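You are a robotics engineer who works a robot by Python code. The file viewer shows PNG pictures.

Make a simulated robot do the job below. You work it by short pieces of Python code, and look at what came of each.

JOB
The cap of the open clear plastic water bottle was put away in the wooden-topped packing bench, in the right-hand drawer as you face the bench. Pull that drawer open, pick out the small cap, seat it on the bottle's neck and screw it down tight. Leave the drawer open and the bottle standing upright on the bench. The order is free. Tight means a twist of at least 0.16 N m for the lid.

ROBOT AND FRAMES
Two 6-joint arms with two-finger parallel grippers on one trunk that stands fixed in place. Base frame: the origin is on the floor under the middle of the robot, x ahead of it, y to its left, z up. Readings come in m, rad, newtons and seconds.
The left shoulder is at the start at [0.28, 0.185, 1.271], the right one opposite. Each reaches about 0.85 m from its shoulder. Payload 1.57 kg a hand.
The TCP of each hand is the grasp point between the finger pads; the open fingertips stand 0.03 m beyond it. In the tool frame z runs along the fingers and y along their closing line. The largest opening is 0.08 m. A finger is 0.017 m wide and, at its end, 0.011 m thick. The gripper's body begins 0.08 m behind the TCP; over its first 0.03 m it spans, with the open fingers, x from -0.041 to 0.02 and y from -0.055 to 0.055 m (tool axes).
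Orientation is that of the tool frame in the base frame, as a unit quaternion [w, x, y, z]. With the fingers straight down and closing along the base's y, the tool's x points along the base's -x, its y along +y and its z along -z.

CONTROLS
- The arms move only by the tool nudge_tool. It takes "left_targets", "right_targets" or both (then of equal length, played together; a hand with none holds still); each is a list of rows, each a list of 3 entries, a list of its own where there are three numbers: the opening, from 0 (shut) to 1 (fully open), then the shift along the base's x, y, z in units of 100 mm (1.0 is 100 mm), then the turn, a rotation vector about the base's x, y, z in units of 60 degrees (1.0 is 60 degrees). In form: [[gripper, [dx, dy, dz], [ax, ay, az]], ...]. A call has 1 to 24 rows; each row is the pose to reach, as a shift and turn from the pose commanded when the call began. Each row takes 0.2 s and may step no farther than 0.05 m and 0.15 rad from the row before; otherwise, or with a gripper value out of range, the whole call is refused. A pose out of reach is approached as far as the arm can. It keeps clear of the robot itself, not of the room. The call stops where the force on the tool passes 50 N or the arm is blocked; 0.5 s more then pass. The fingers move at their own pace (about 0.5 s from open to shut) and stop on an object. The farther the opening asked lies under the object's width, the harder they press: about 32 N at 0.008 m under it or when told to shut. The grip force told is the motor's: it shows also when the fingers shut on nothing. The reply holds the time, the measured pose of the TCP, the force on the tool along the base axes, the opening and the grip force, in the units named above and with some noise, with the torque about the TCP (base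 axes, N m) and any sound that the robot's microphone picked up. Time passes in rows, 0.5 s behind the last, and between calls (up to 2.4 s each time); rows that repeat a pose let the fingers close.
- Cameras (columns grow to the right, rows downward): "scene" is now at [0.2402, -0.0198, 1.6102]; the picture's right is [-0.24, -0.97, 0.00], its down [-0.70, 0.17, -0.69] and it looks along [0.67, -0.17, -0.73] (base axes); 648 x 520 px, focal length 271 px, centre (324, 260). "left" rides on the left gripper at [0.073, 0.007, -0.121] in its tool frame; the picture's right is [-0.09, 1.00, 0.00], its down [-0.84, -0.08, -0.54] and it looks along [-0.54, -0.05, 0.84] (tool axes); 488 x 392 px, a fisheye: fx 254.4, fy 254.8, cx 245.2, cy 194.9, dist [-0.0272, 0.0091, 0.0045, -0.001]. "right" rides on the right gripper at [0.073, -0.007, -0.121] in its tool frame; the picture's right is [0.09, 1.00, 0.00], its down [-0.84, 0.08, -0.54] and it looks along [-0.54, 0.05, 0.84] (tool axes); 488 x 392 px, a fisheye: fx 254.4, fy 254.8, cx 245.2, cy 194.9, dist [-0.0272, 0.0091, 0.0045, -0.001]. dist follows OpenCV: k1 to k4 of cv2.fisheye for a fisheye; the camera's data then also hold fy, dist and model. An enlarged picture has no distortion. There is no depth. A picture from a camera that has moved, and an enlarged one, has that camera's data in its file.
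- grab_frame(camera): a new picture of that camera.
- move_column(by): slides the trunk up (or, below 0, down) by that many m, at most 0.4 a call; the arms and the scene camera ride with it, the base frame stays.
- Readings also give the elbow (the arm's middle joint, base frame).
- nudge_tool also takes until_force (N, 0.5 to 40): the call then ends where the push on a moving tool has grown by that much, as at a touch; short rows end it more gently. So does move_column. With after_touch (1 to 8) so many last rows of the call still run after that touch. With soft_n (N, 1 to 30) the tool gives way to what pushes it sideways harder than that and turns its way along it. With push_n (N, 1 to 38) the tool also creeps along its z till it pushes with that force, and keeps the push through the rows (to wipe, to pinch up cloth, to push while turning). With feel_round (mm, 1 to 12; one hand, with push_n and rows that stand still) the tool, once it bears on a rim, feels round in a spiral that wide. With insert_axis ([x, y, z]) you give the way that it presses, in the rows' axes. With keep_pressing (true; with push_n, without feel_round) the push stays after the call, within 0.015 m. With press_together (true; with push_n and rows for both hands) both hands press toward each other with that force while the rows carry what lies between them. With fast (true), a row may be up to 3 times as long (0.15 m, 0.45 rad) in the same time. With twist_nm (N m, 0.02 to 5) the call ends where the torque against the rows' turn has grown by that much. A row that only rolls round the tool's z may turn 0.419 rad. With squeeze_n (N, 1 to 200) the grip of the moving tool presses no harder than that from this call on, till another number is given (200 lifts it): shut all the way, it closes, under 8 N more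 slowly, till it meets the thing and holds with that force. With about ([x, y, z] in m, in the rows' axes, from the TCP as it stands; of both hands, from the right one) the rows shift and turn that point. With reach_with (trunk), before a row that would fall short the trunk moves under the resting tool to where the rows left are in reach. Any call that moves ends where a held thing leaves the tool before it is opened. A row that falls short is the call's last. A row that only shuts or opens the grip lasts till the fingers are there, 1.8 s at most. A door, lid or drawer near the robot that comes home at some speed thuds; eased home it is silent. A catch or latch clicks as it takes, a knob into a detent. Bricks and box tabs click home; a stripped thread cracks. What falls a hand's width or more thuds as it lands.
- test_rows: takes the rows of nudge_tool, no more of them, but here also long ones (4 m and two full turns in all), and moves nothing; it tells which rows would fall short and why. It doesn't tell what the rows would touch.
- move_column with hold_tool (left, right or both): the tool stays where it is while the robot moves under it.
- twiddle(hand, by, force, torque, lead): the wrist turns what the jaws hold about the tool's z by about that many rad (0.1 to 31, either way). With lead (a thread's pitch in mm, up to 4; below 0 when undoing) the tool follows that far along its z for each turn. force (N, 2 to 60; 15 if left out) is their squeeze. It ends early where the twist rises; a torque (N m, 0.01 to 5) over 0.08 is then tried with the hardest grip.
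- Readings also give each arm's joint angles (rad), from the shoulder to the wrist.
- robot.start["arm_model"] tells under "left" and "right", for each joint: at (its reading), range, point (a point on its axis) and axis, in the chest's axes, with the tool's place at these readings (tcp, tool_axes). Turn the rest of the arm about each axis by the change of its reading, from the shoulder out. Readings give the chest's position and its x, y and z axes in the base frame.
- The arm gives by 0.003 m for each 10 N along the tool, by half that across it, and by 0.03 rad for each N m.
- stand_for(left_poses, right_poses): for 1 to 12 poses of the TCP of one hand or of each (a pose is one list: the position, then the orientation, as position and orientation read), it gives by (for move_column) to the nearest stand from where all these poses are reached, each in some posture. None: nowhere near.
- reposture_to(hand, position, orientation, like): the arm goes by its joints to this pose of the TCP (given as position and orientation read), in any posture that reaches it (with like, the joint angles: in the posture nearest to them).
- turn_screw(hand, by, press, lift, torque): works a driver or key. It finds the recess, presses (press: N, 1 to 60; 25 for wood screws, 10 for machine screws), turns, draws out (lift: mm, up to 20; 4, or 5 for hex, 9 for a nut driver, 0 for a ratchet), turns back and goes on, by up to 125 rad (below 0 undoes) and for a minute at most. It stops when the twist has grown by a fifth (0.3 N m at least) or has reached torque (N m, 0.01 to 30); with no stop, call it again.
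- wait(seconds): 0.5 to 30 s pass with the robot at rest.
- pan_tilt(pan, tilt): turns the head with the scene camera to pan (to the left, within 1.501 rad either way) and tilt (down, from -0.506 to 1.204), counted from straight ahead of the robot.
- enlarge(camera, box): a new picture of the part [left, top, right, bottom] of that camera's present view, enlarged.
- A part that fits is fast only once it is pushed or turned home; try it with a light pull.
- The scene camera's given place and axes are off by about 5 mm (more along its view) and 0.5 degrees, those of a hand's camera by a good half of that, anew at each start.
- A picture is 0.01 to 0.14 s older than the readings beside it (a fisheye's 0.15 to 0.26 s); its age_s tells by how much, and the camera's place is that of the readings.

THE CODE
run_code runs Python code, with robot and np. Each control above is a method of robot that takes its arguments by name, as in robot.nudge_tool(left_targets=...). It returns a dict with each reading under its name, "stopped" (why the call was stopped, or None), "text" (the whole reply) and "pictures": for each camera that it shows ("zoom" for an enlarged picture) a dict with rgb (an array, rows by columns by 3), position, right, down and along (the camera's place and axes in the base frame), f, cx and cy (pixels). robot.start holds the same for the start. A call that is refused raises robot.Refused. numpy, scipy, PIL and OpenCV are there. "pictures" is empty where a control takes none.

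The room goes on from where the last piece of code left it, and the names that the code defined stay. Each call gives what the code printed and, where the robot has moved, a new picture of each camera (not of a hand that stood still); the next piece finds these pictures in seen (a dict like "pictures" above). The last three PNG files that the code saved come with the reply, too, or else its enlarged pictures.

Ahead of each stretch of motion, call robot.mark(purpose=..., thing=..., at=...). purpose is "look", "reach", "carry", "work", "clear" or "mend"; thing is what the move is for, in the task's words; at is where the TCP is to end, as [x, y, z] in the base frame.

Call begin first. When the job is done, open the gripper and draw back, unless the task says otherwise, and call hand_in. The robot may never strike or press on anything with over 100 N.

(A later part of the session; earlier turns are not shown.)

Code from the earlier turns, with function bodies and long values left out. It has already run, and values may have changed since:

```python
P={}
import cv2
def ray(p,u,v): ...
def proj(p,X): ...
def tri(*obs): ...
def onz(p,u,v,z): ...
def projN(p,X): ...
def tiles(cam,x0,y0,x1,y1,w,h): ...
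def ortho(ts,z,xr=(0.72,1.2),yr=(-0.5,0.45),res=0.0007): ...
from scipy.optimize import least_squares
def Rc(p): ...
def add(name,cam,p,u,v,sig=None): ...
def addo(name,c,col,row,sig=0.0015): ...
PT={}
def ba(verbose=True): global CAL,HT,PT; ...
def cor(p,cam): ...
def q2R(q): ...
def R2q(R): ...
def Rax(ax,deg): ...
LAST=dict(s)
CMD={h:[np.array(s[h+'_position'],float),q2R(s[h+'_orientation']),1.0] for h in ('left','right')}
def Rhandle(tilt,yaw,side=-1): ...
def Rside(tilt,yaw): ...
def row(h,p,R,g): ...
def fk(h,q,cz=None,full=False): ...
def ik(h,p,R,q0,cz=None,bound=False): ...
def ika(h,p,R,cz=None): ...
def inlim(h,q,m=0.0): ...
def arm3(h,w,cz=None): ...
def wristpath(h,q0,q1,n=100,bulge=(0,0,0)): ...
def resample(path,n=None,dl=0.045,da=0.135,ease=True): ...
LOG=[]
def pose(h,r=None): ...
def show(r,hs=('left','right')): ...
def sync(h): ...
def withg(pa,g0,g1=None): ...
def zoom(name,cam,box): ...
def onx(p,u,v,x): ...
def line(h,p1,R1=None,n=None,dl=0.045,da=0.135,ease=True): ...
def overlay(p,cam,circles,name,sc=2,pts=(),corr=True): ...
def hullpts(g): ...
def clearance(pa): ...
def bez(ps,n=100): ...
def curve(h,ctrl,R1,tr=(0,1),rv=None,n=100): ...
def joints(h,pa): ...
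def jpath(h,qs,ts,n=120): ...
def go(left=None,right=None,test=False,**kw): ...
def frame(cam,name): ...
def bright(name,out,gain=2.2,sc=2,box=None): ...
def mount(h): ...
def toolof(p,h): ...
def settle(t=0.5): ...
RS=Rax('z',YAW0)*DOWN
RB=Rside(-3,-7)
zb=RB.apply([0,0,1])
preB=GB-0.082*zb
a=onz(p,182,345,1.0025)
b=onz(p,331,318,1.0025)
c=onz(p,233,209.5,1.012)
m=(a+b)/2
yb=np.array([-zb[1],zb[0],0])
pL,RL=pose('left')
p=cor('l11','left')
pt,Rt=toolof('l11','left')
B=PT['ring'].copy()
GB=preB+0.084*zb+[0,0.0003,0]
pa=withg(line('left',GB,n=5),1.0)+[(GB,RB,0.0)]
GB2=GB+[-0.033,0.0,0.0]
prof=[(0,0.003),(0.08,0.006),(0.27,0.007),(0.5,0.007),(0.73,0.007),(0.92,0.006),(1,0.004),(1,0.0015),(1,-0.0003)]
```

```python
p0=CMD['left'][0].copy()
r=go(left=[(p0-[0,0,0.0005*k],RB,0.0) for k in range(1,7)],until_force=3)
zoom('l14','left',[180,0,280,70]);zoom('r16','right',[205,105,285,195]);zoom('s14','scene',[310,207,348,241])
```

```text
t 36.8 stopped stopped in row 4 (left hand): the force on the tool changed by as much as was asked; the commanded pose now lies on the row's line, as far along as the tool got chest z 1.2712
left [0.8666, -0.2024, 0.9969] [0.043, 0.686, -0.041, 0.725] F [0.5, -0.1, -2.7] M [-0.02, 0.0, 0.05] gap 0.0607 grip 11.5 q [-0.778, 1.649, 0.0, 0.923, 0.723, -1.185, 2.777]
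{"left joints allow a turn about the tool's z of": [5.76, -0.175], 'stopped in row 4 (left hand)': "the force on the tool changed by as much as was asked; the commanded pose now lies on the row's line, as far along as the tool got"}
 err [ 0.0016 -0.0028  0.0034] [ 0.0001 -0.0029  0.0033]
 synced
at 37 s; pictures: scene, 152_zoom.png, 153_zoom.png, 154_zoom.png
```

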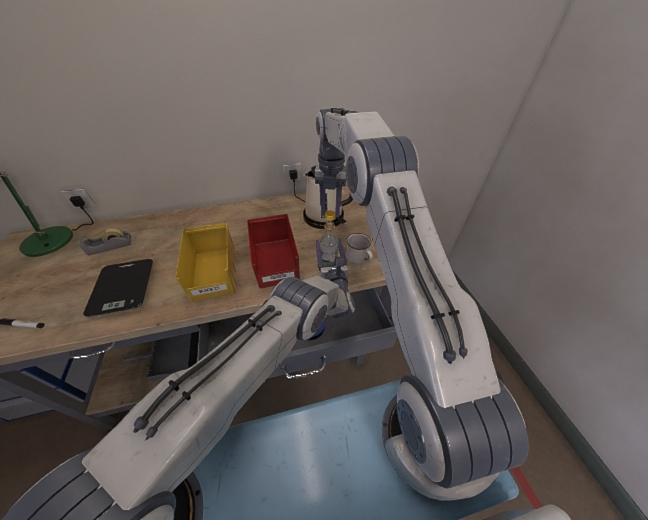

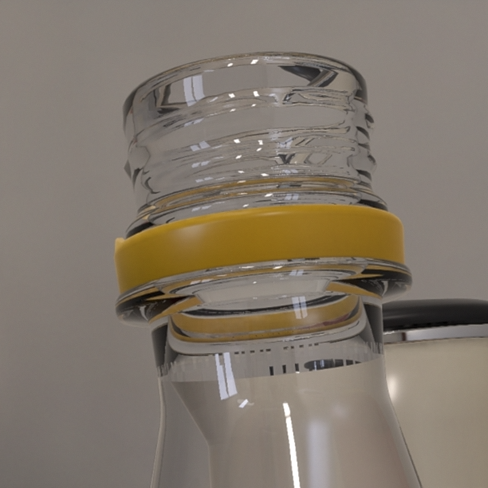

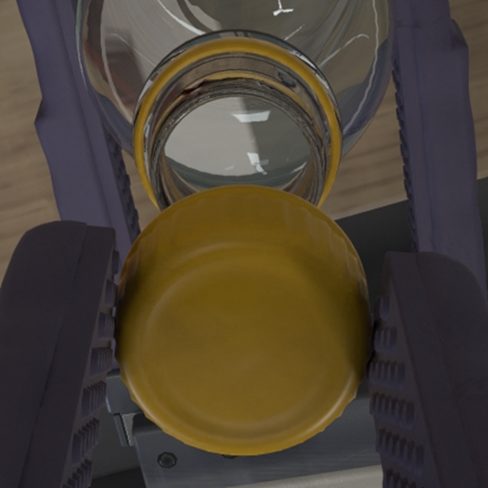

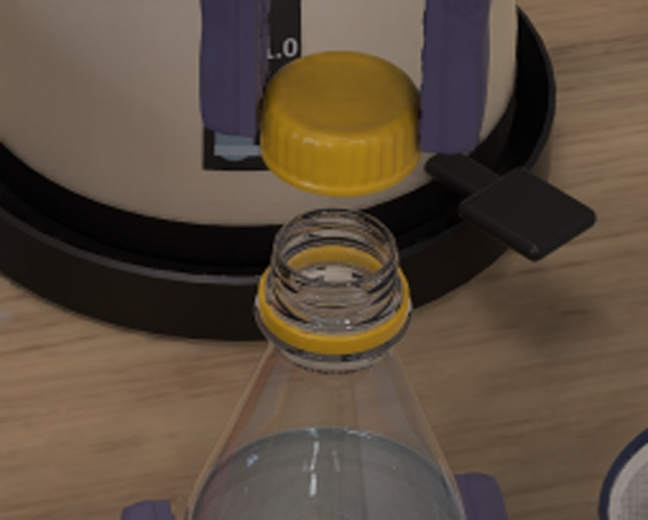

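```python
def ext(p,C,rings):
    t=np.linspace(0,2*np.pi,360);U=np.concatenate([projN(p,np.stack([r*np.cos(t),r*np.sin(t),0*t+h],1)+C) for r,h in rings])
    return np.array([U[:,0].min(),U[:,0].max(),U[:,1].min(),U[:,1].max()])
def yext(name,box,thr=0.5):
    a=np.array(P[name]['rgb'],float);m=((a[...,0]-a[...,2])/(a[...,0]+8)>thr)&(a[...,1]>0.5*a[...,0]);x0,y0,x1,y1=box;mm=np.zeros_like(m);mm[y0:y1,x0:x1]=m[y0:y1,x0:x1]
    mm=cv2.morphologyEx(mm.astype(np.uint8),cv2.MORPH_OPEN,np.ones((3,3)))>0
    ys,xs=np.nonzero(mm);return np.array([xs.min(),xs.max()+1,ys.min(),ys.max()+1],float)
ps,pr_,pl=cor('s14','scene'),cor('r16','right'),cor('l14','left')
cs_=yext('s14',(240,30,440,205));cr_=yext('r16',(100,215,390,470));cr_[2]=184.5
rs_=yext('s14',(240,230,440,370));rr_=yext('r16',(120,20,360,180));rl_=yext('l14',(100,200,420,300))
print(cs_,cr_,rs_,rr_,rl_)
def capr(R,H): return [(R-0.0013,0),(R-0.0004,-0.0004),(R,-0.0014),(R,-H)]
f=lambda x:np.r_[ext(ps,x[:3],capr(x[3],x[4]))-cs_,ext(pr_,x[:3],capr(x[3],x[4]))-cr_]
a=least_squares(f,np.r_[PT['held'],0.0153,0.012],x_scale=1e-3,diff_step=1e-5);print('cap top',a.x,a.fun.round(1))
def ringr(R,H): return [(R,H/2),(R,-H/2)]
f=lambda x:np.r_[(ext(ps,x[:3],ringr(x[3],0.0037))-rs_)[[0,1,3]],(ext(pr_,x[:3],ringr(x[3],0.0037))-rr_)[[0,1,2]]]
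b=least_squares(f,np.r_[PT['ring']-[0.033,0,0],0.0155],x_scale=1e-3,diff_step=1e-5);print('ring',b.x,b.fun.round(1))
print('left pred',ext(pl,b.x[:3],ringr(b.x[3],0.0037)))
print('offset',b.x[:3]-a.x[:3]);pt,Rt=toolof('r16','right');print('cap in tool',Rt.inv().apply(a.x[:3]-pt),pt,R2q(Rt))
CAPF,RINGF=a.x.copy(),b.x.copy()
cs=[(RINGF[:3]+[0,0,0.0135],0.0125),(CAPF[:3]-[0,0,CAPF[4]],CAPF[3]),(CAPF[:3],0.012)]
overlay('s14','scene',cs,'a.png');overlay('r16','right',cs,'b.png',pts=[pt+Rt.apply([x,sg*0.0168,0.03]) for sg in (1,-1) for x in (0.0085,-0.0085)]);overlay('l14','left',cs,'c.png')
```

```text
[259. 420.  51. 197.] [117.  370.  184.5 456. ] [256. 411. 246. 355.] [134. 340.  39. 180.] [116. 403. 205. 294.]
cap top [ 0.8639 -0.2004  1.1372  0.0153  0.0132] [ 2.7 -0.4 -0.7  0.9 -2.4  1.   1.2 -1.2]
ring [ 0.8699 -0.2014  1.0816  0.0156] [ 0.4 -1.6  0.1 -0.3  1.2  0. ]
left pred [ 99.8117 400.1873 188.8471 296.3022]
offset [ 0.006  -0.001  -0.0556]
cap in tool [-0.0024  0.0006  0.0195] [ 0.8664 -0.2008  1.1567] [0.00018721212220324445, 0.9813888921978984, -0.19202585408184034, -0.0013706153154376818]
at 37 s; pictures: a.png, b.png, c.png
```

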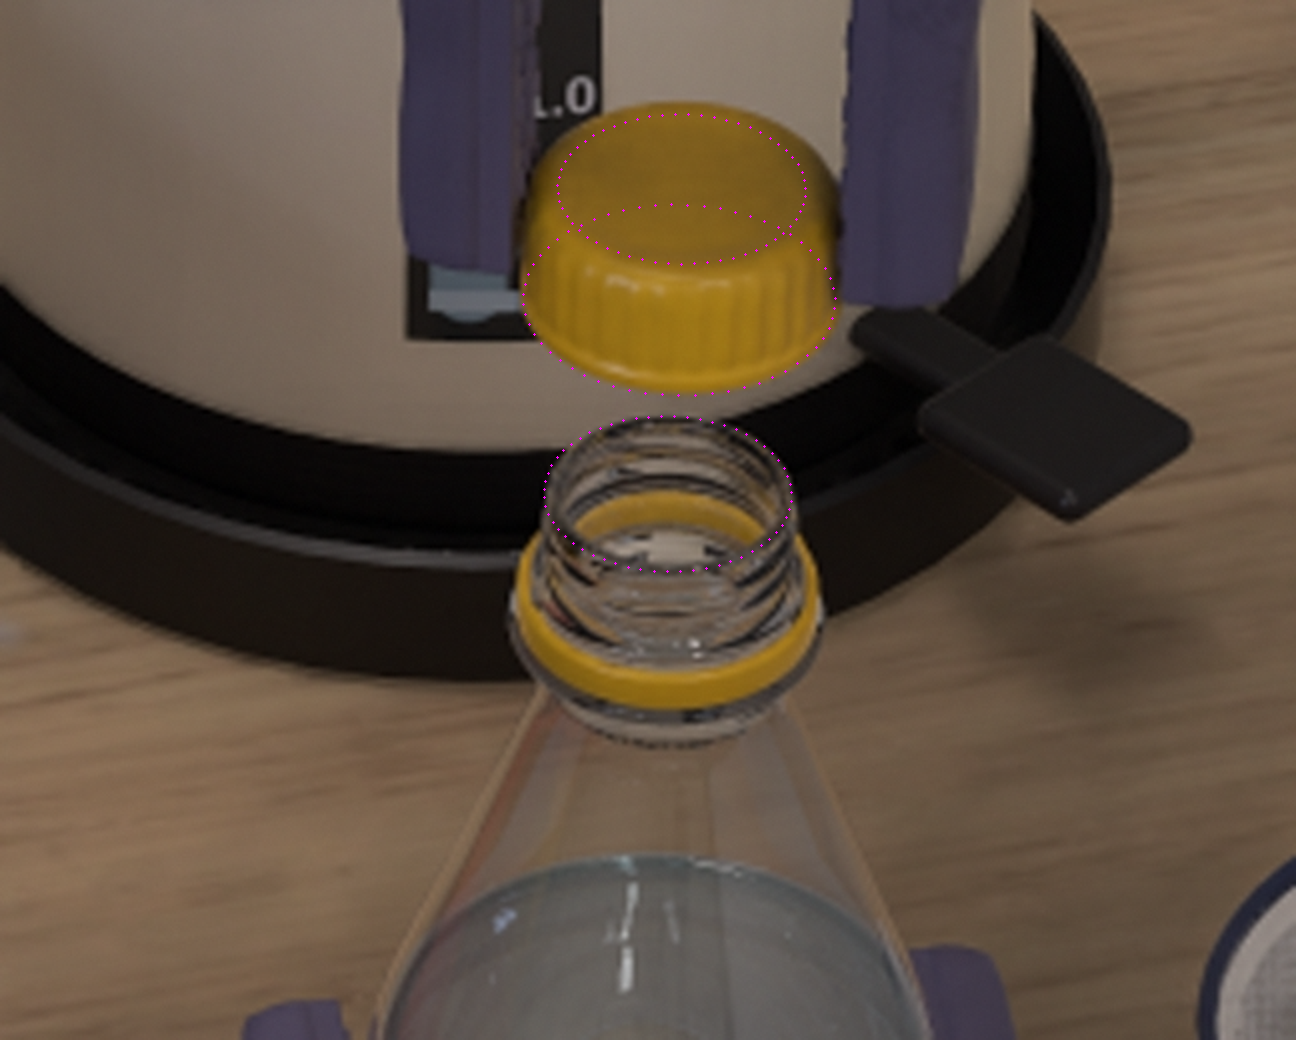

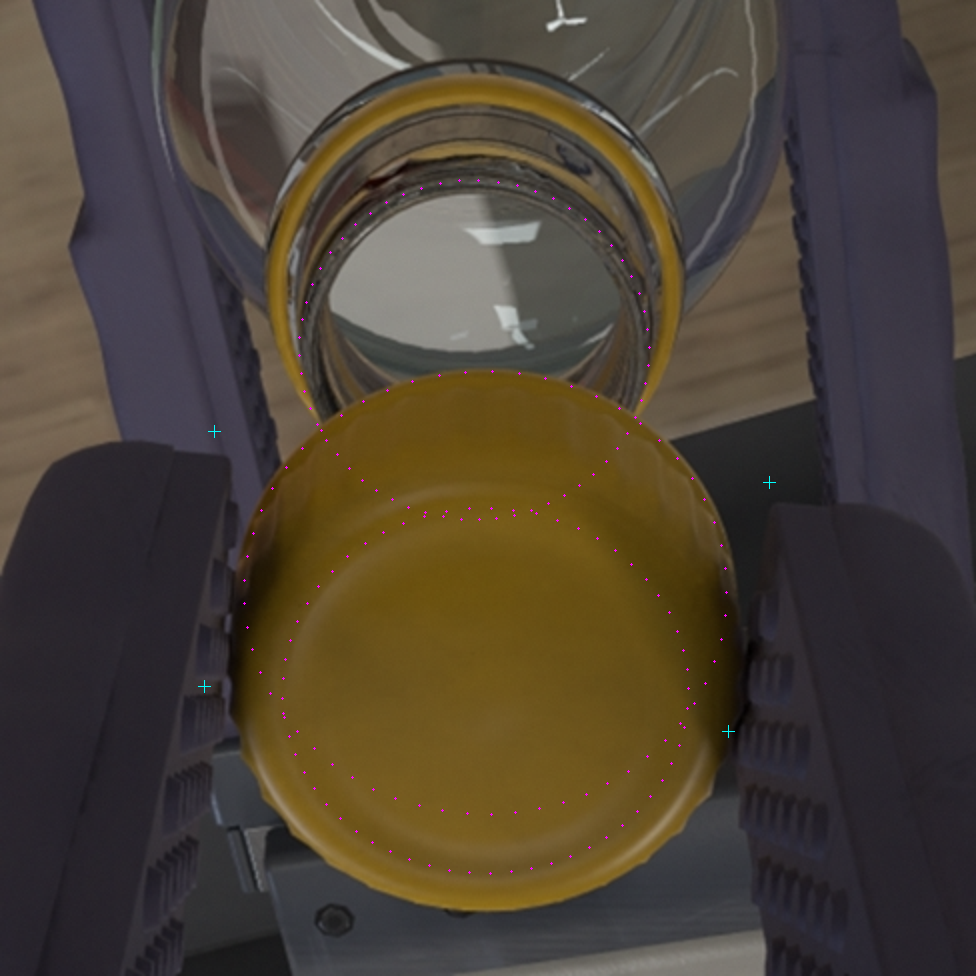

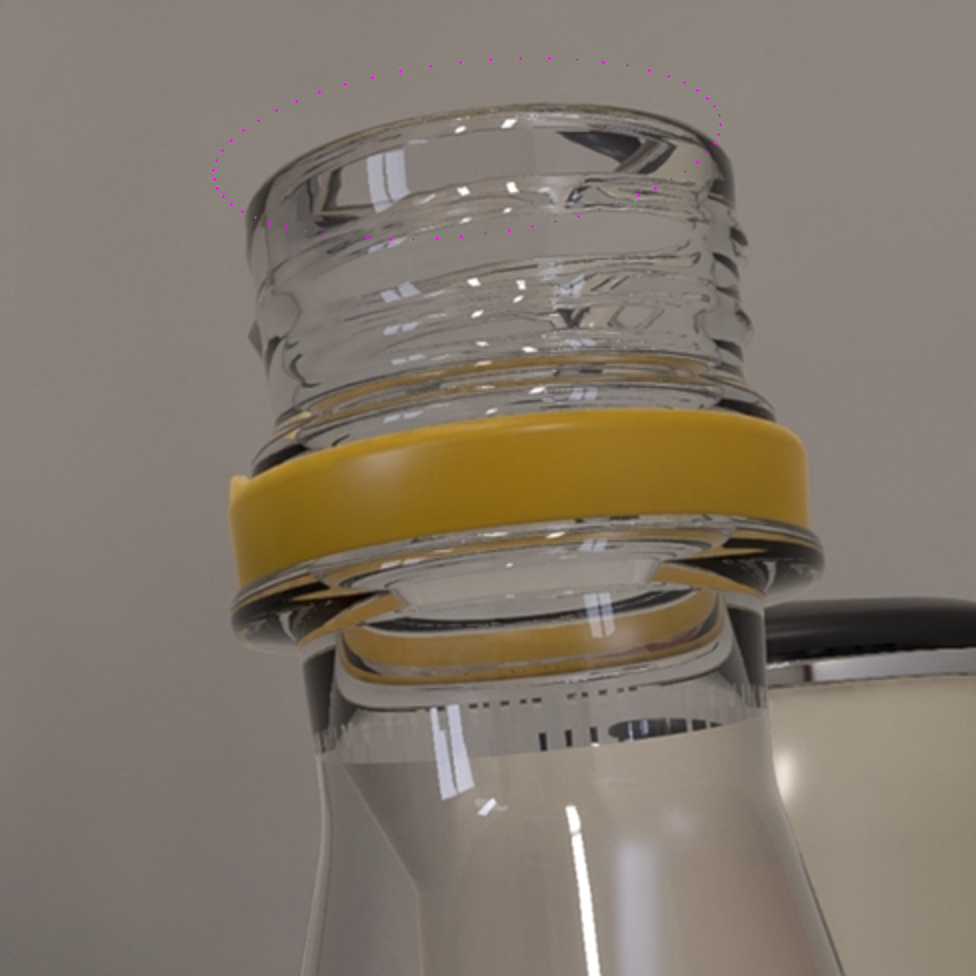

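```python
T1=CMD['right'][0]+[0.0058,-0.0008,-0.0275]
robot.mark(purpose='carry',thing='small cap',at=[float(a) for a in T1-[0,0,0.009]])
p0=CMD['right'][0].copy();d=T1-p0
r=go(right=[(p0+d*[a,a,b],RS,0.0) for a,b in ((0.4,0.2),(0.85,0.55),(1,0.85),(1,1))])
def capcheck(k):
    zoom(f'lc{k}','left',[180,0,280,70]);zoom(f'rc{k}','right',[205,105,285,195]);zoom(f'sc{k}','scene',[310,207,348,241])
    print('tool by camera',toolof(f'rc{k}','right')[0])
capcheck(1)
```

```text
t 37.9 stopped None chest z 1.2713
right [0.8728, -0.2032, 1.1303] [0.0, 0.981, -0.192, 0.0] F [0.2, -0.5, 0.5] M [0.01, 0.01, 0.01] gap 0.0307 grip 15.7 q [0.03, 1.054, 0.0, 0.799, 0.0, 1.288, -2.786]
{"right joints allow a turn about the tool's z of": [5.76, -0.175]}
 err [-0.001  -0.0024 -0.0002] [-0.     -0.     -0.0026]
tool by camera [ 0.8732 -0.2018  1.1292]
at 38 s; pictures: scene, right, 157_zoom.png, 158_zoom.png, 159_zoom.png
```

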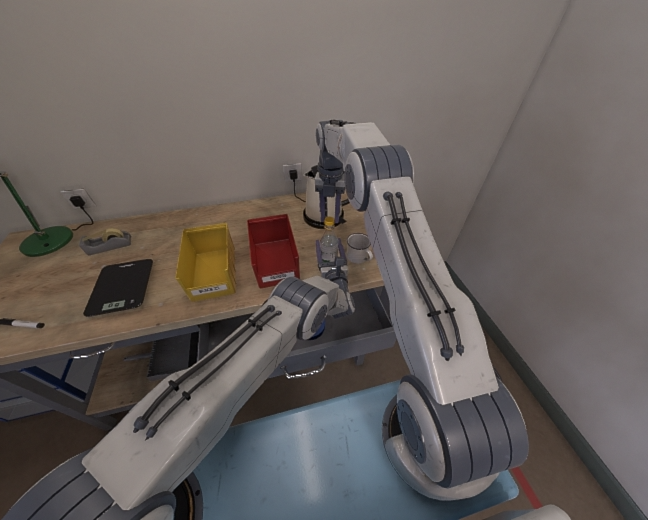

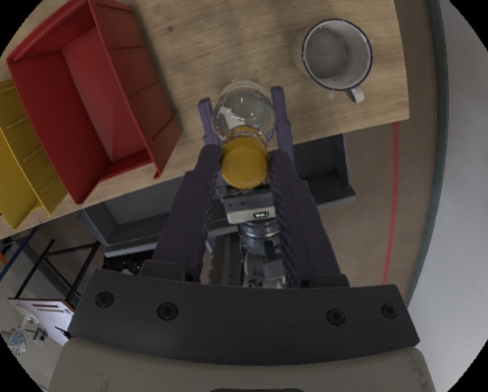

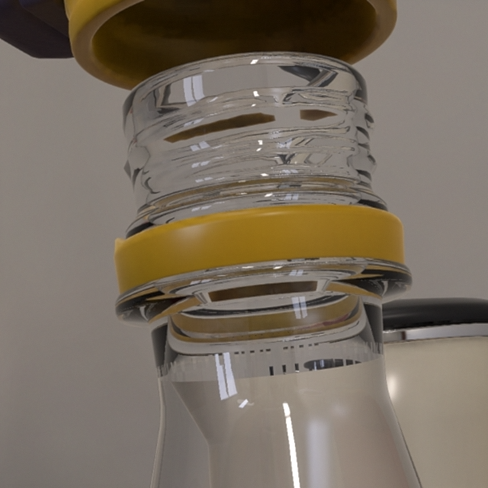

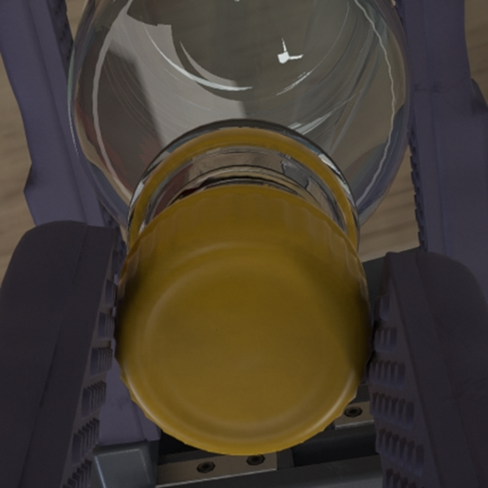

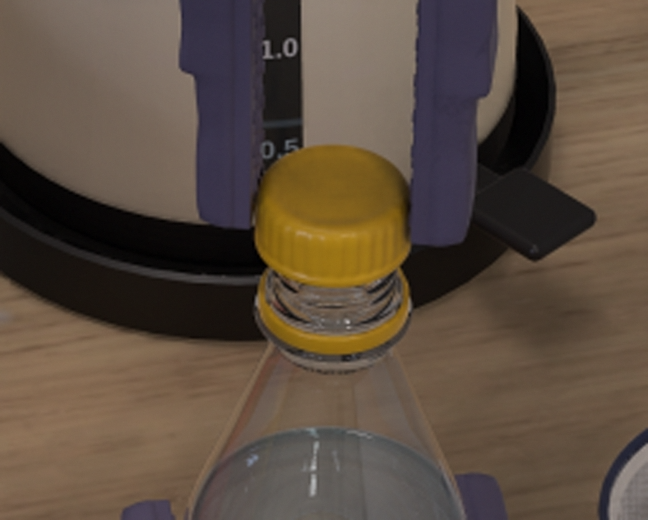

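```python
ps,pr_,pl=cor('sc1','scene'),cor('rc1','right'),cor('lc1','left')
cs_=np.array([254.5,411.5,145,288]);cr_=np.array([116,371,184.5,456]);rs_=np.array([258.5,410,246,355]);rr_=yext('rc1',(110,100,380,250));print(rr_)
f=lambda x:np.r_[ext(ps,x[:3],capr(x[3],x[4]))-cs_,ext(pr_,x[:3],capr(x[3],x[4]))-cr_]
a=least_squares(f,CAPF+[0.006,-0.001,-0.027,0,0],x_scale=1e-3,diff_step=1e-5);print('cap top',a.x,a.fun.round(1))
f=lambda x:np.r_[(ext(ps,x[:3],ringr(x[3],0.0045))-rs_)[[0,1,3]],(ext(pr_,x[:3],ringr(x[3],0.0045))-rr_)[[0,1,2]]]
b=least_squares(f,RINGF,x_scale=1e-3,diff_step=1e-5);print('ring',b.x,b.fun.round(1));print('offset',b.x[:3]-a.x[:3])
def fitcirc(p,uv,r,x0):
    t=np.linspace(0,2*np.pi,3000)
    def f(x):
        U=projN(p,np.stack([r*np.cos(t),r*np.sin(t),0*t],1)+x);return [np.linalg.norm(U-q,axis=1).min() for q in np.array(uv,float)]
    o=least_squares(f,x0,x_scale=1e-3,diff_step=1e-5);return o.x,np.round(o.fun,1)
print('L cap bottom',fitcirc(pl,[(72,50),(80,68),(100,82),(125,90),(360,58),(382,38),(395,15),(100,9)],0.0153,a.x[:3]-[0,0,0.012]))
print('L neck top',fitcirc(pl,[(126,103),(150,78),(200,60),(270,52),(330,58),(355,70),(364,84)],0.0122,b.x[:3]+[0,0,0.0135]))
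print('L ring top',fitcirc(pl,[(115,258),(130,238),(180,219),(250,208),(330,204),(385,211),(402,228)],0.0152,b.x[:3]+[0,0,0.002]))
```

```text
[129. 356. 130. 250.]
cap top [ 0.8706 -0.2014  1.1092  0.0154  0.013 ] [ 2.1 -0.6 -0.6  0.7 -1.9  1.   1.  -1. ]
ring [ 0.8716 -0.2019  1.0804  0.0154] [-1.5 -2.3 -0.   1.   1.5 -0. ]
offset [ 0.001  -0.0004 -0.0288]
L cap bottom (array([ 0.8669, -0.2015,  1.0971]), array([1.4, 0.1, 1.2, 1.1, 0.4, 2. , 0.9, 0.9]))
L neck top (array([ 0.8738, -0.2026,  1.0947]), array([0.6, 0.8, 1.4, 0.4, 0.7, 2. , 1.6]))
L ring top (array([ 0.8679, -0.2021,  1.0821]), array([0.1, 1.2, 2.2, 1.4, 0.3, 2.3, 1. ]))
at 38 s; pictures: none, as the robot has not moved
```

```python
p0=CMD['right'][0].copy();dxy=np.array([0.0008,-0.0004,0])
zs=[0.001,0.0025,0.004,0.0055,0.007,0.008,0.009,0.010,0.011,0.012,0.013,0.014,0.015]
pa=[(p0+dxy-[0,0,z],RS,0.0) for z in zs]
r=go(right=pa,until_force=4);show(r,['left'])
capcheck(2)
```

```text
t 40.4 stopped stopped in row 10 (right hand): the force on the tool changed by as much as was asked; the commanded pose now lies on the row's line, as far along as the tool got chest z 1.2712
right [0.8746, -0.2036, 1.1218] [0.0, 0.981, -0.193, -0.001] F [-0.1, 1.4, 1.5] M [0.03, 0.02, 0.0] gap 0.0307 grip 15.1 q [0.031, 1.07, 0.0, 0.799, 0.002, 1.276, -2.787]
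{"right joints allow a turn about the tool's z of": [5.76, -0.175], 'stopped in row 10 (right hand)': "the force on the tool changed by as much as was asked; the commanded pose now lies on the row's line, as far along as the tool got"}
 err [ 0.     -0.0024  0.0063] [ 0.0004  0.002  -0.0045]
 synced
t 40.4 stopped stopped in row 10 (right hand): the force on the tool changed by as much as was asked; the commanded pose now lies on the row's line, as far along as the tool got chest z 1.2712
left [0.8661, -0.2019, 0.9956] [0.043, 0.687, -0.042, 0.724] F [0.6, -0.6, -3.1] M [0.02, 0.01, -0.01] gap 0.0608 grip 12.1 q [-0.778, 1.648, 0.0, 0.925, 0.723, -1.183, 2.775]
{"right joints allow a turn about the tool's z of": [5.76, -0.175], 'stopped in row 10 (right hand)': "the force on the tool changed by as much as was asked; the commanded pose now lies on the row's line, as far along as the tool got"}
tool by camera [ 0.874  -0.2023  1.1201]
at 40 s; pictures: scene, right, 162_zoom.png, 163_zoom.png, 164_zoom.png
```

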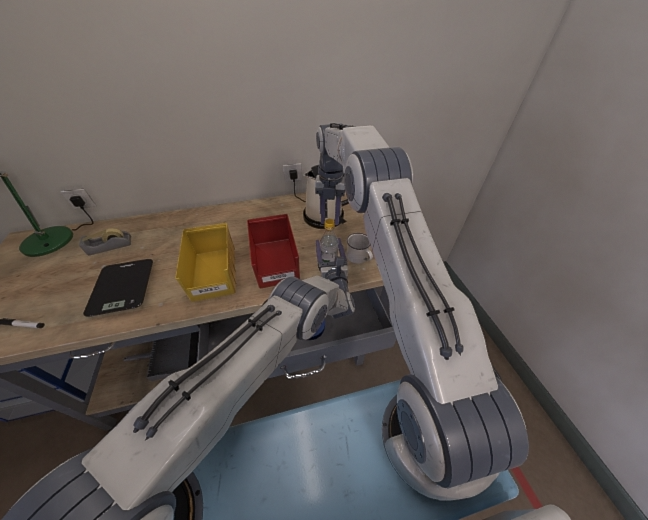

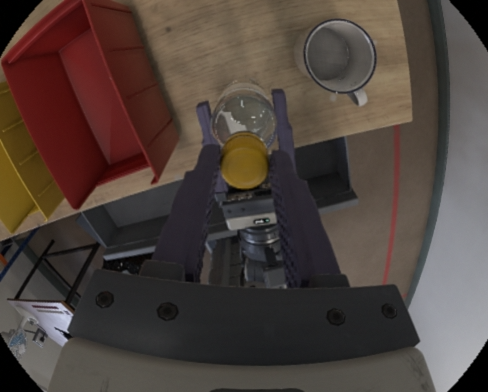

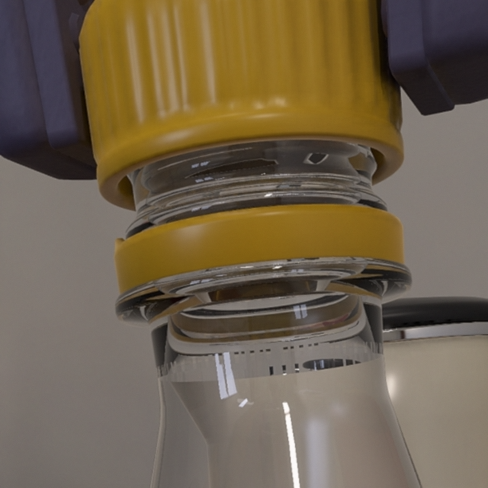

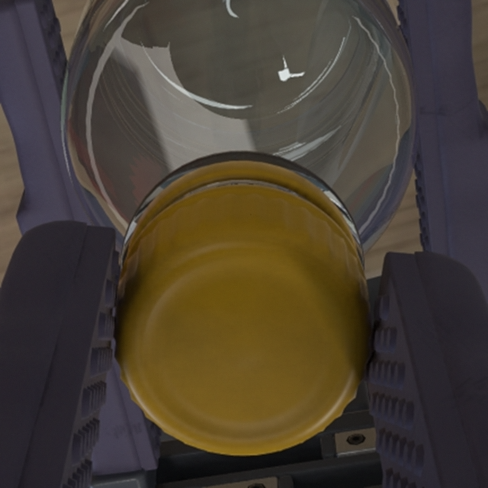

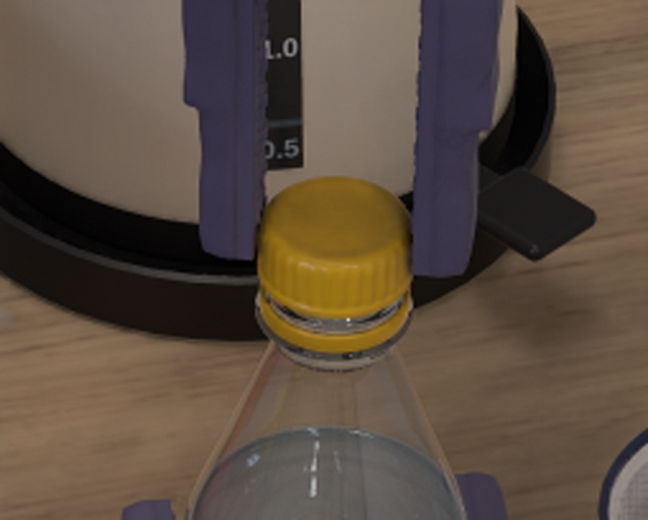

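```python
p0,R0=pose('right')
robot.mark(purpose='work',thing='small cap',at=[float(a) for a in p0-[0,0,0.004]])
def spin(angs,g,**kw):
    gs=g if isinstance(g,list) else [g]*len(angs)
    r=robot.nudge_tool(right_targets=[[float(gg),[0,0,0],[0,0,float(-a/(np.pi/3))]] for a,gg in zip(angs,gs)],**kw)
    LAST.update(r);LOG.append(r);show(r);sync('right');return r
r=spin(np.linspace(0,5.6,25)[1:],0.0,push_n=5,twist_nm=0.24)
capcheck(3)
```

```text
t 45.3 stopped stopped in row 22 (right hand): the torque grew by the amount asked; the commanded pose is now the measured one chest z 1.2712
left [0.8677, -0.2018, 0.9965] [0.04, 0.685, -0.045, 0.726] F [-0.2, -0.1, -2.9] M [-0.02, 0.06, 0.3] gap 0.0603 grip 11.1 q [-0.78, 1.648, 0.0, 0.925, 0.724, -1.182, 2.766]
right [0.8734, -0.202, 1.1189] [-0.001, 0.824, 0.566, -0.001] F [-0.1, 0.2, 0.5] M [0.04, 0.0, -0.3] gap 0.0307 grip 15.6 q [0.03, 1.068, 0.0, 0.81, 0.0, 1.265, 1.909]
{"right joints allow a turn about the tool's z of": [1.047, -4.887], 'stopped in row 22 (right hand)': 'the torque grew by the amount asked; the commanded pose is now the measured one'}
tool by camera [ 0.8724 -0.2022  1.1188]
at 45 s; pictures: scene, right, left, 167_zoom.png, 168_zoom.png, 169_zoom.png
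```

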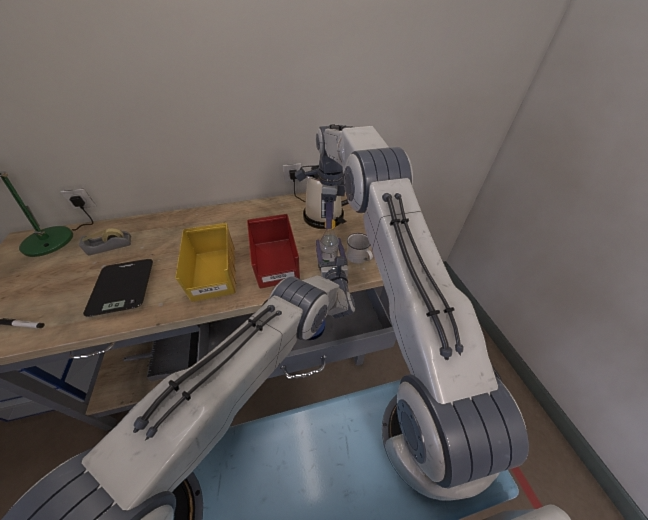

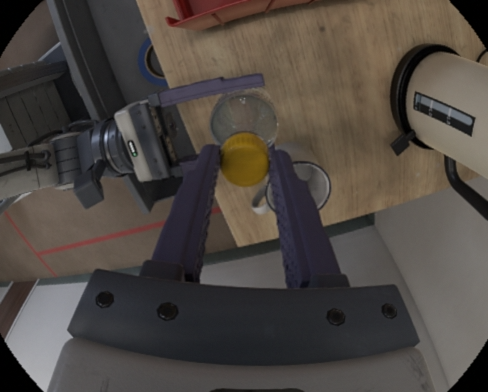

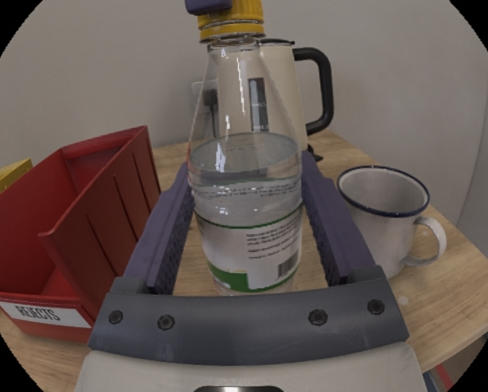

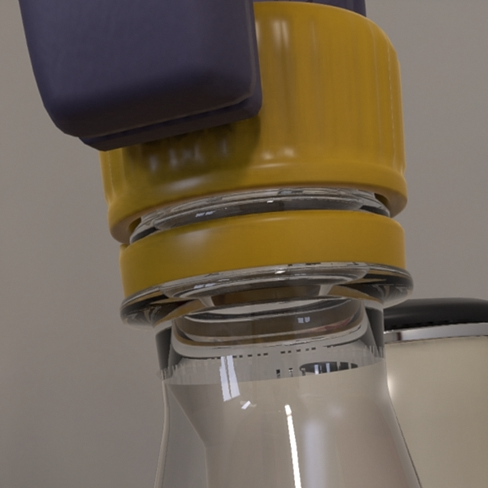

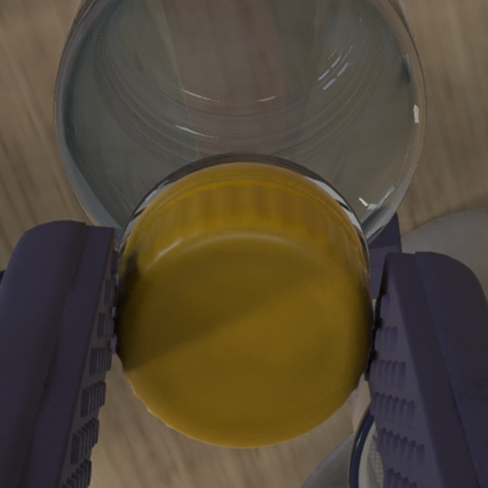

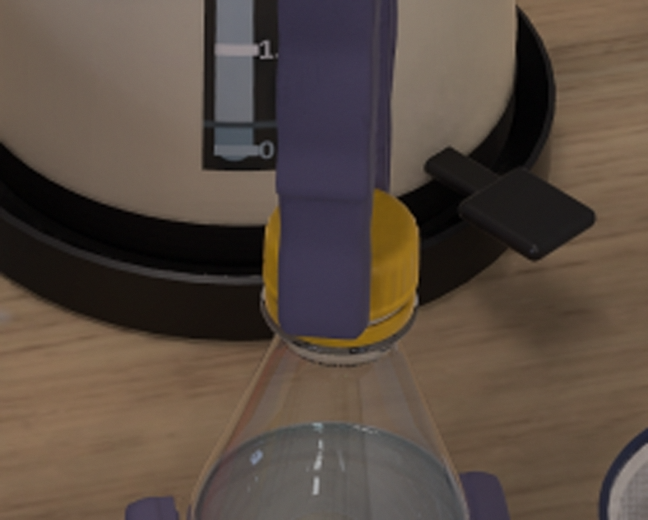

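```python
print(LOG[-1]['text'][-400:])
r=spin([0.03,0.06,0.09,0.11],0.0)
capcheck(4)
```

```text
, -0.1944, 1.3971]
right joints allow a turn about the tool's z of: [1.047, -4.887]
trunk travel left (down, up): [-0.866, 0.124]
chest position: [0.2801, -0.0002, 1.2712]
chest axes: [[1.0, -0.0001, -0.0002], [0.0001, 1.0, 0.0001], [0.0002, -0.0001, 1.0]]
head pan, tilt: [-0.243, 0.812]
stopped in row 22 (right hand): the torque grew by the amount asked; the commanded pose is now the measured one
t 46.5 stopped None chest z 1.2713
left [0.8679, -0.2022, 0.9965] [0.049, 0.685, -0.054, 0.725] F [-1.1, 0.3, -2.4] M [0.05, 0.02, -0.3] gap 0.0603 grip 12.1 q [-0.771, 1.639, 0.0, 0.948, 0.684, -1.183, 2.791]
right [0.8733, -0.2023, 1.1188] [0.001, 0.849, 0.529, -0.001] F [-0.4, -0.4, 0.4] M [-0.04, 0.04, 0.31] gap 0.0307 grip 16.0 q [0.03, 1.066, 0.0, 0.815, -0.002, 1.26, 1.997]
{"right joints allow a turn about the tool's z of": [0.873, -4.887]}
tool by camera [ 0.872  -0.2029  1.1175]
at 47 s; pictures: scene, right, 172_zoom.png, 173_zoom.png, 174_zoom.png
```

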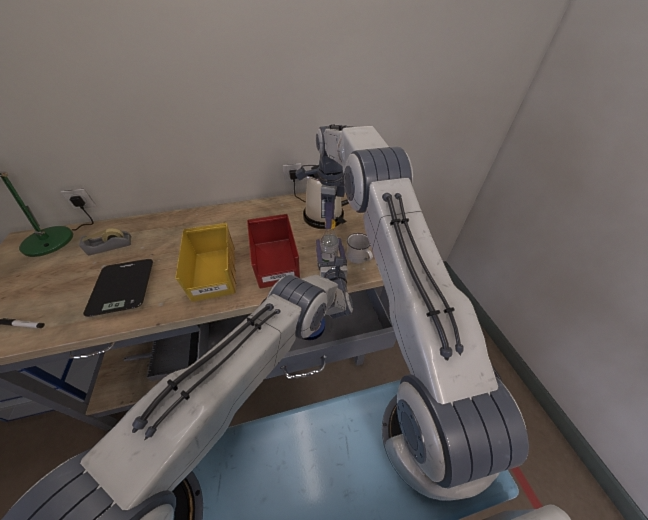

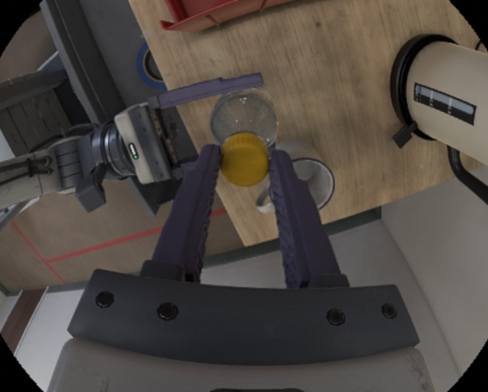

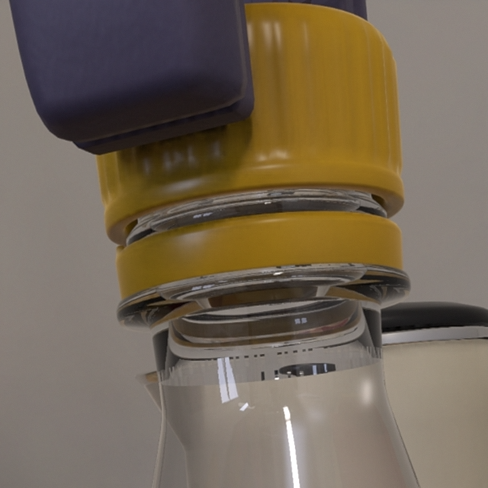

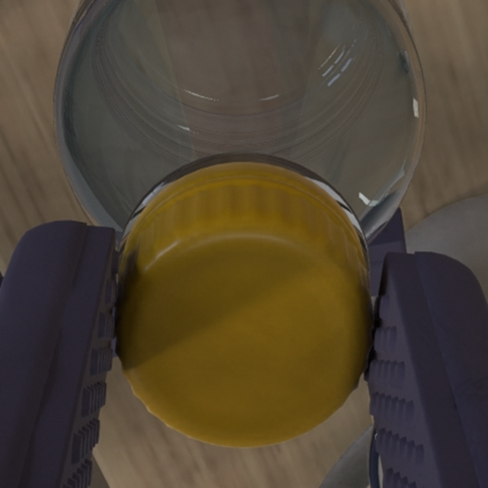

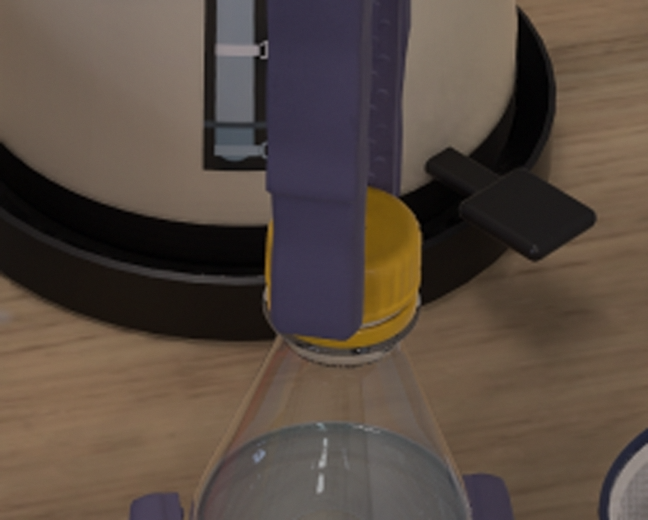

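```python
p0,R0=pose('right');END=np.array([0.79,-0.25,1.24])
pa=[(p0,R0,0.7)]+withg(resample(curve('right',[p0+[0,0,0.09],END],R0),dl=0.035),0.7,1.0)
t=go(right=pa,test=True)
if t.startswith('every'):
    robot.mark(purpose='clear',thing='small cap',at=[float(a) for a in END])
    r=go(right=pa);show(r,['left'])
    zoom('lc5','left',[180,0,280,70]);zoom('sc5','scene',[310,207,348,241])
    frame('right','right7');u,v=proj(P['right7'],[0.871,-0.202,1.085]);print(u,v)
    if 30<u<458 and 30<v<362: zoom('rc5','right',[u-30,v-30,u+30,v+30])
```

```text
every row is in reach
t 48.9 stopped None chest z 1.2713
right [0.7935, -0.2506, 1.2395] [0.0, 0.851, 0.526, 0.0] F [-0.5, -0.2, 0.1] M [0.04, -0.01, 0.03] gap 0.0795 grip 0.1 q [0.129, 0.649, 0.0, 1.201, 0.002, 1.292, 1.906]
{"right joints allow a turn about the tool's z of": [1.047, -4.887]}
 err [ 0.0035 -0.0006 -0.0005] [ 0.0028 -0.0006 -0.0072]
t 48.9 stopped None chest z 1.2713
left [0.8674, -0.2025, 0.9975] [0.042, 0.686, -0.047, 0.725] F [-1.0, 0.3, -5.4] M [-0.04, 0.01, 0.01] gap 0.0602 grip 11.3 q [-0.778, 1.646, 0.0, 0.927, 0.714, -1.18, 2.772]
{"right joints allow a turn about the tool's z of": [1.047, -4.887]}
298.05456161828727 51.20092562669487
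at 49 s; pictures: scene, right, 178_zoom.png, 179_zoom.png, 181_zoom.png
```

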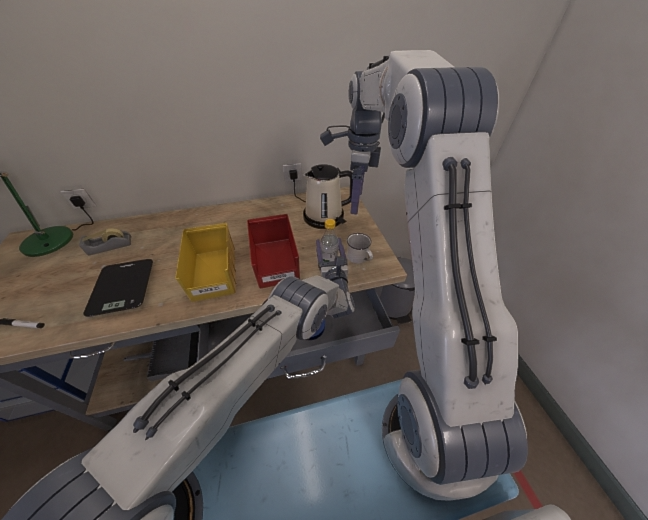

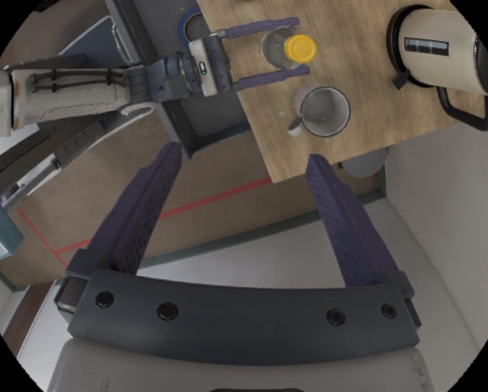

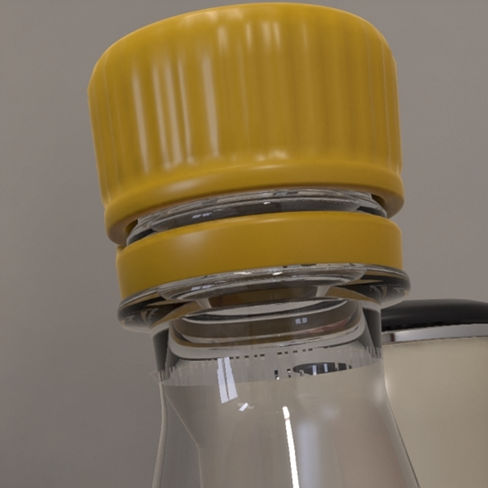

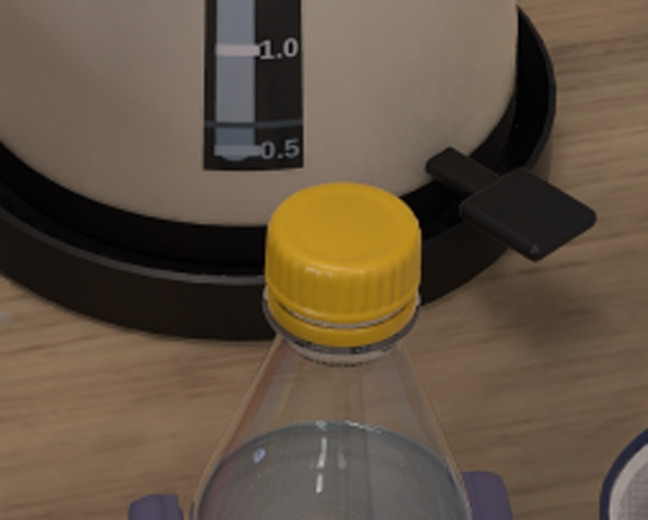

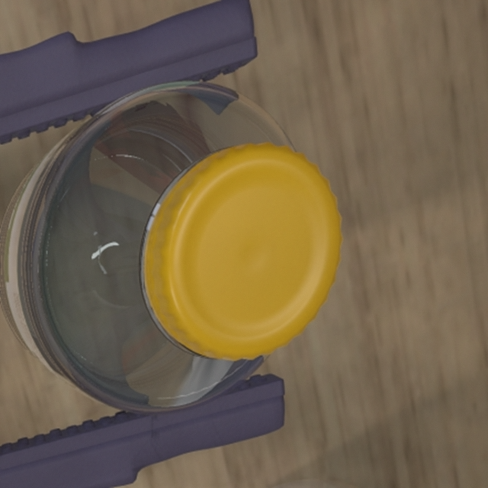

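```python
sync('left');p0,R0=pose('left');zb=R0.apply([0,0,1]);p1=p0-[0,0,0.002]
ENDL=p1-0.125*zb+[0,0.005,0.01];RE=Rside(10,-5)
path=curve('left',[p1-0.07*zb,ENDL],RE,tr=(0.35,1))
back=withg(resample(path,dl=0.03),1.0)
pa=[(p0-[0,0,0.001],R0,0.0),(p1,R0,0.0),(p1,R0,1.0)]+back
print(joints('left',pa).round(2)[:,5]);t=go(left=pa,test=True)
if t.startswith('every'):
    robot.mark(purpose='clear',thing='water bottle',at=[float(a) for a in ENDL])
    r=go(left=pa)
    zoom('e1','scene',[230,150,430,400]);zoom('e2','left',[130,0,370,280])
```

```text
[2.77 2.77 2.77 2.8  2.86 2.9  2.94 2.96 2.97]
every row is in reach
t 51.5 stopped None chest z 1.2713
left [0.7423, -0.1824, 0.9973] [0.029, 0.764, -0.036, 0.644] F [0.6, 0.0, 0.9] M [0.01, -0.01, -0.01] gap 0.0802 grip 0.0 q [-0.962, 1.335, 0.0, 1.599, 0.909, -1.271, 2.974]
{"left joints allow a turn about the tool's z of": [5.934, 0.0]}
 err [-0.0013 -0.0006 -0.0014] [ 0.0017 -0.0046 -0.0052]
at 52 s; pictures: scene, left, 185_zoom.png, 186_zoom.png
```

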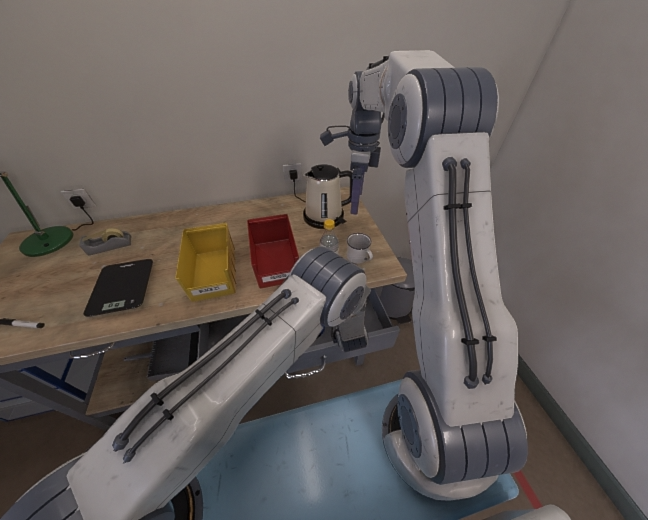

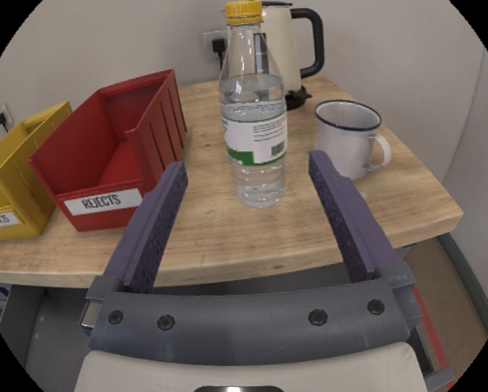

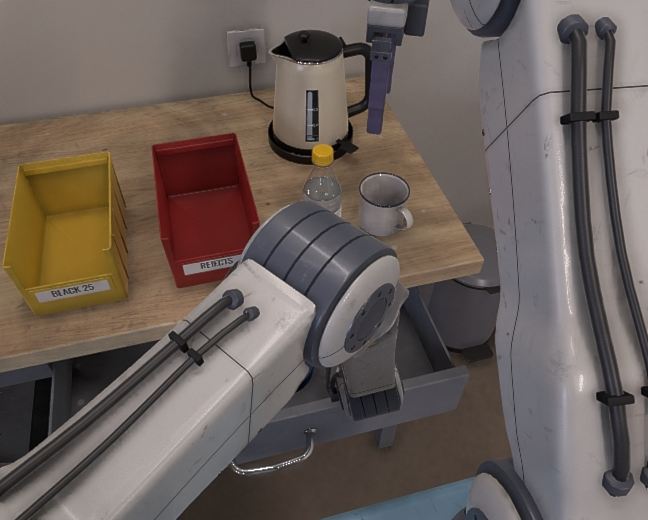

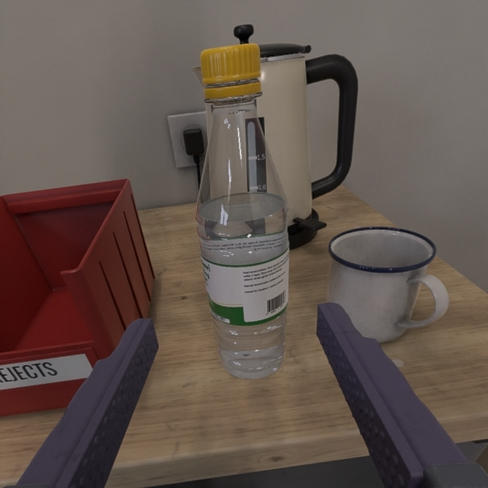

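Request:
hand_in()

```text
Handed in.
```

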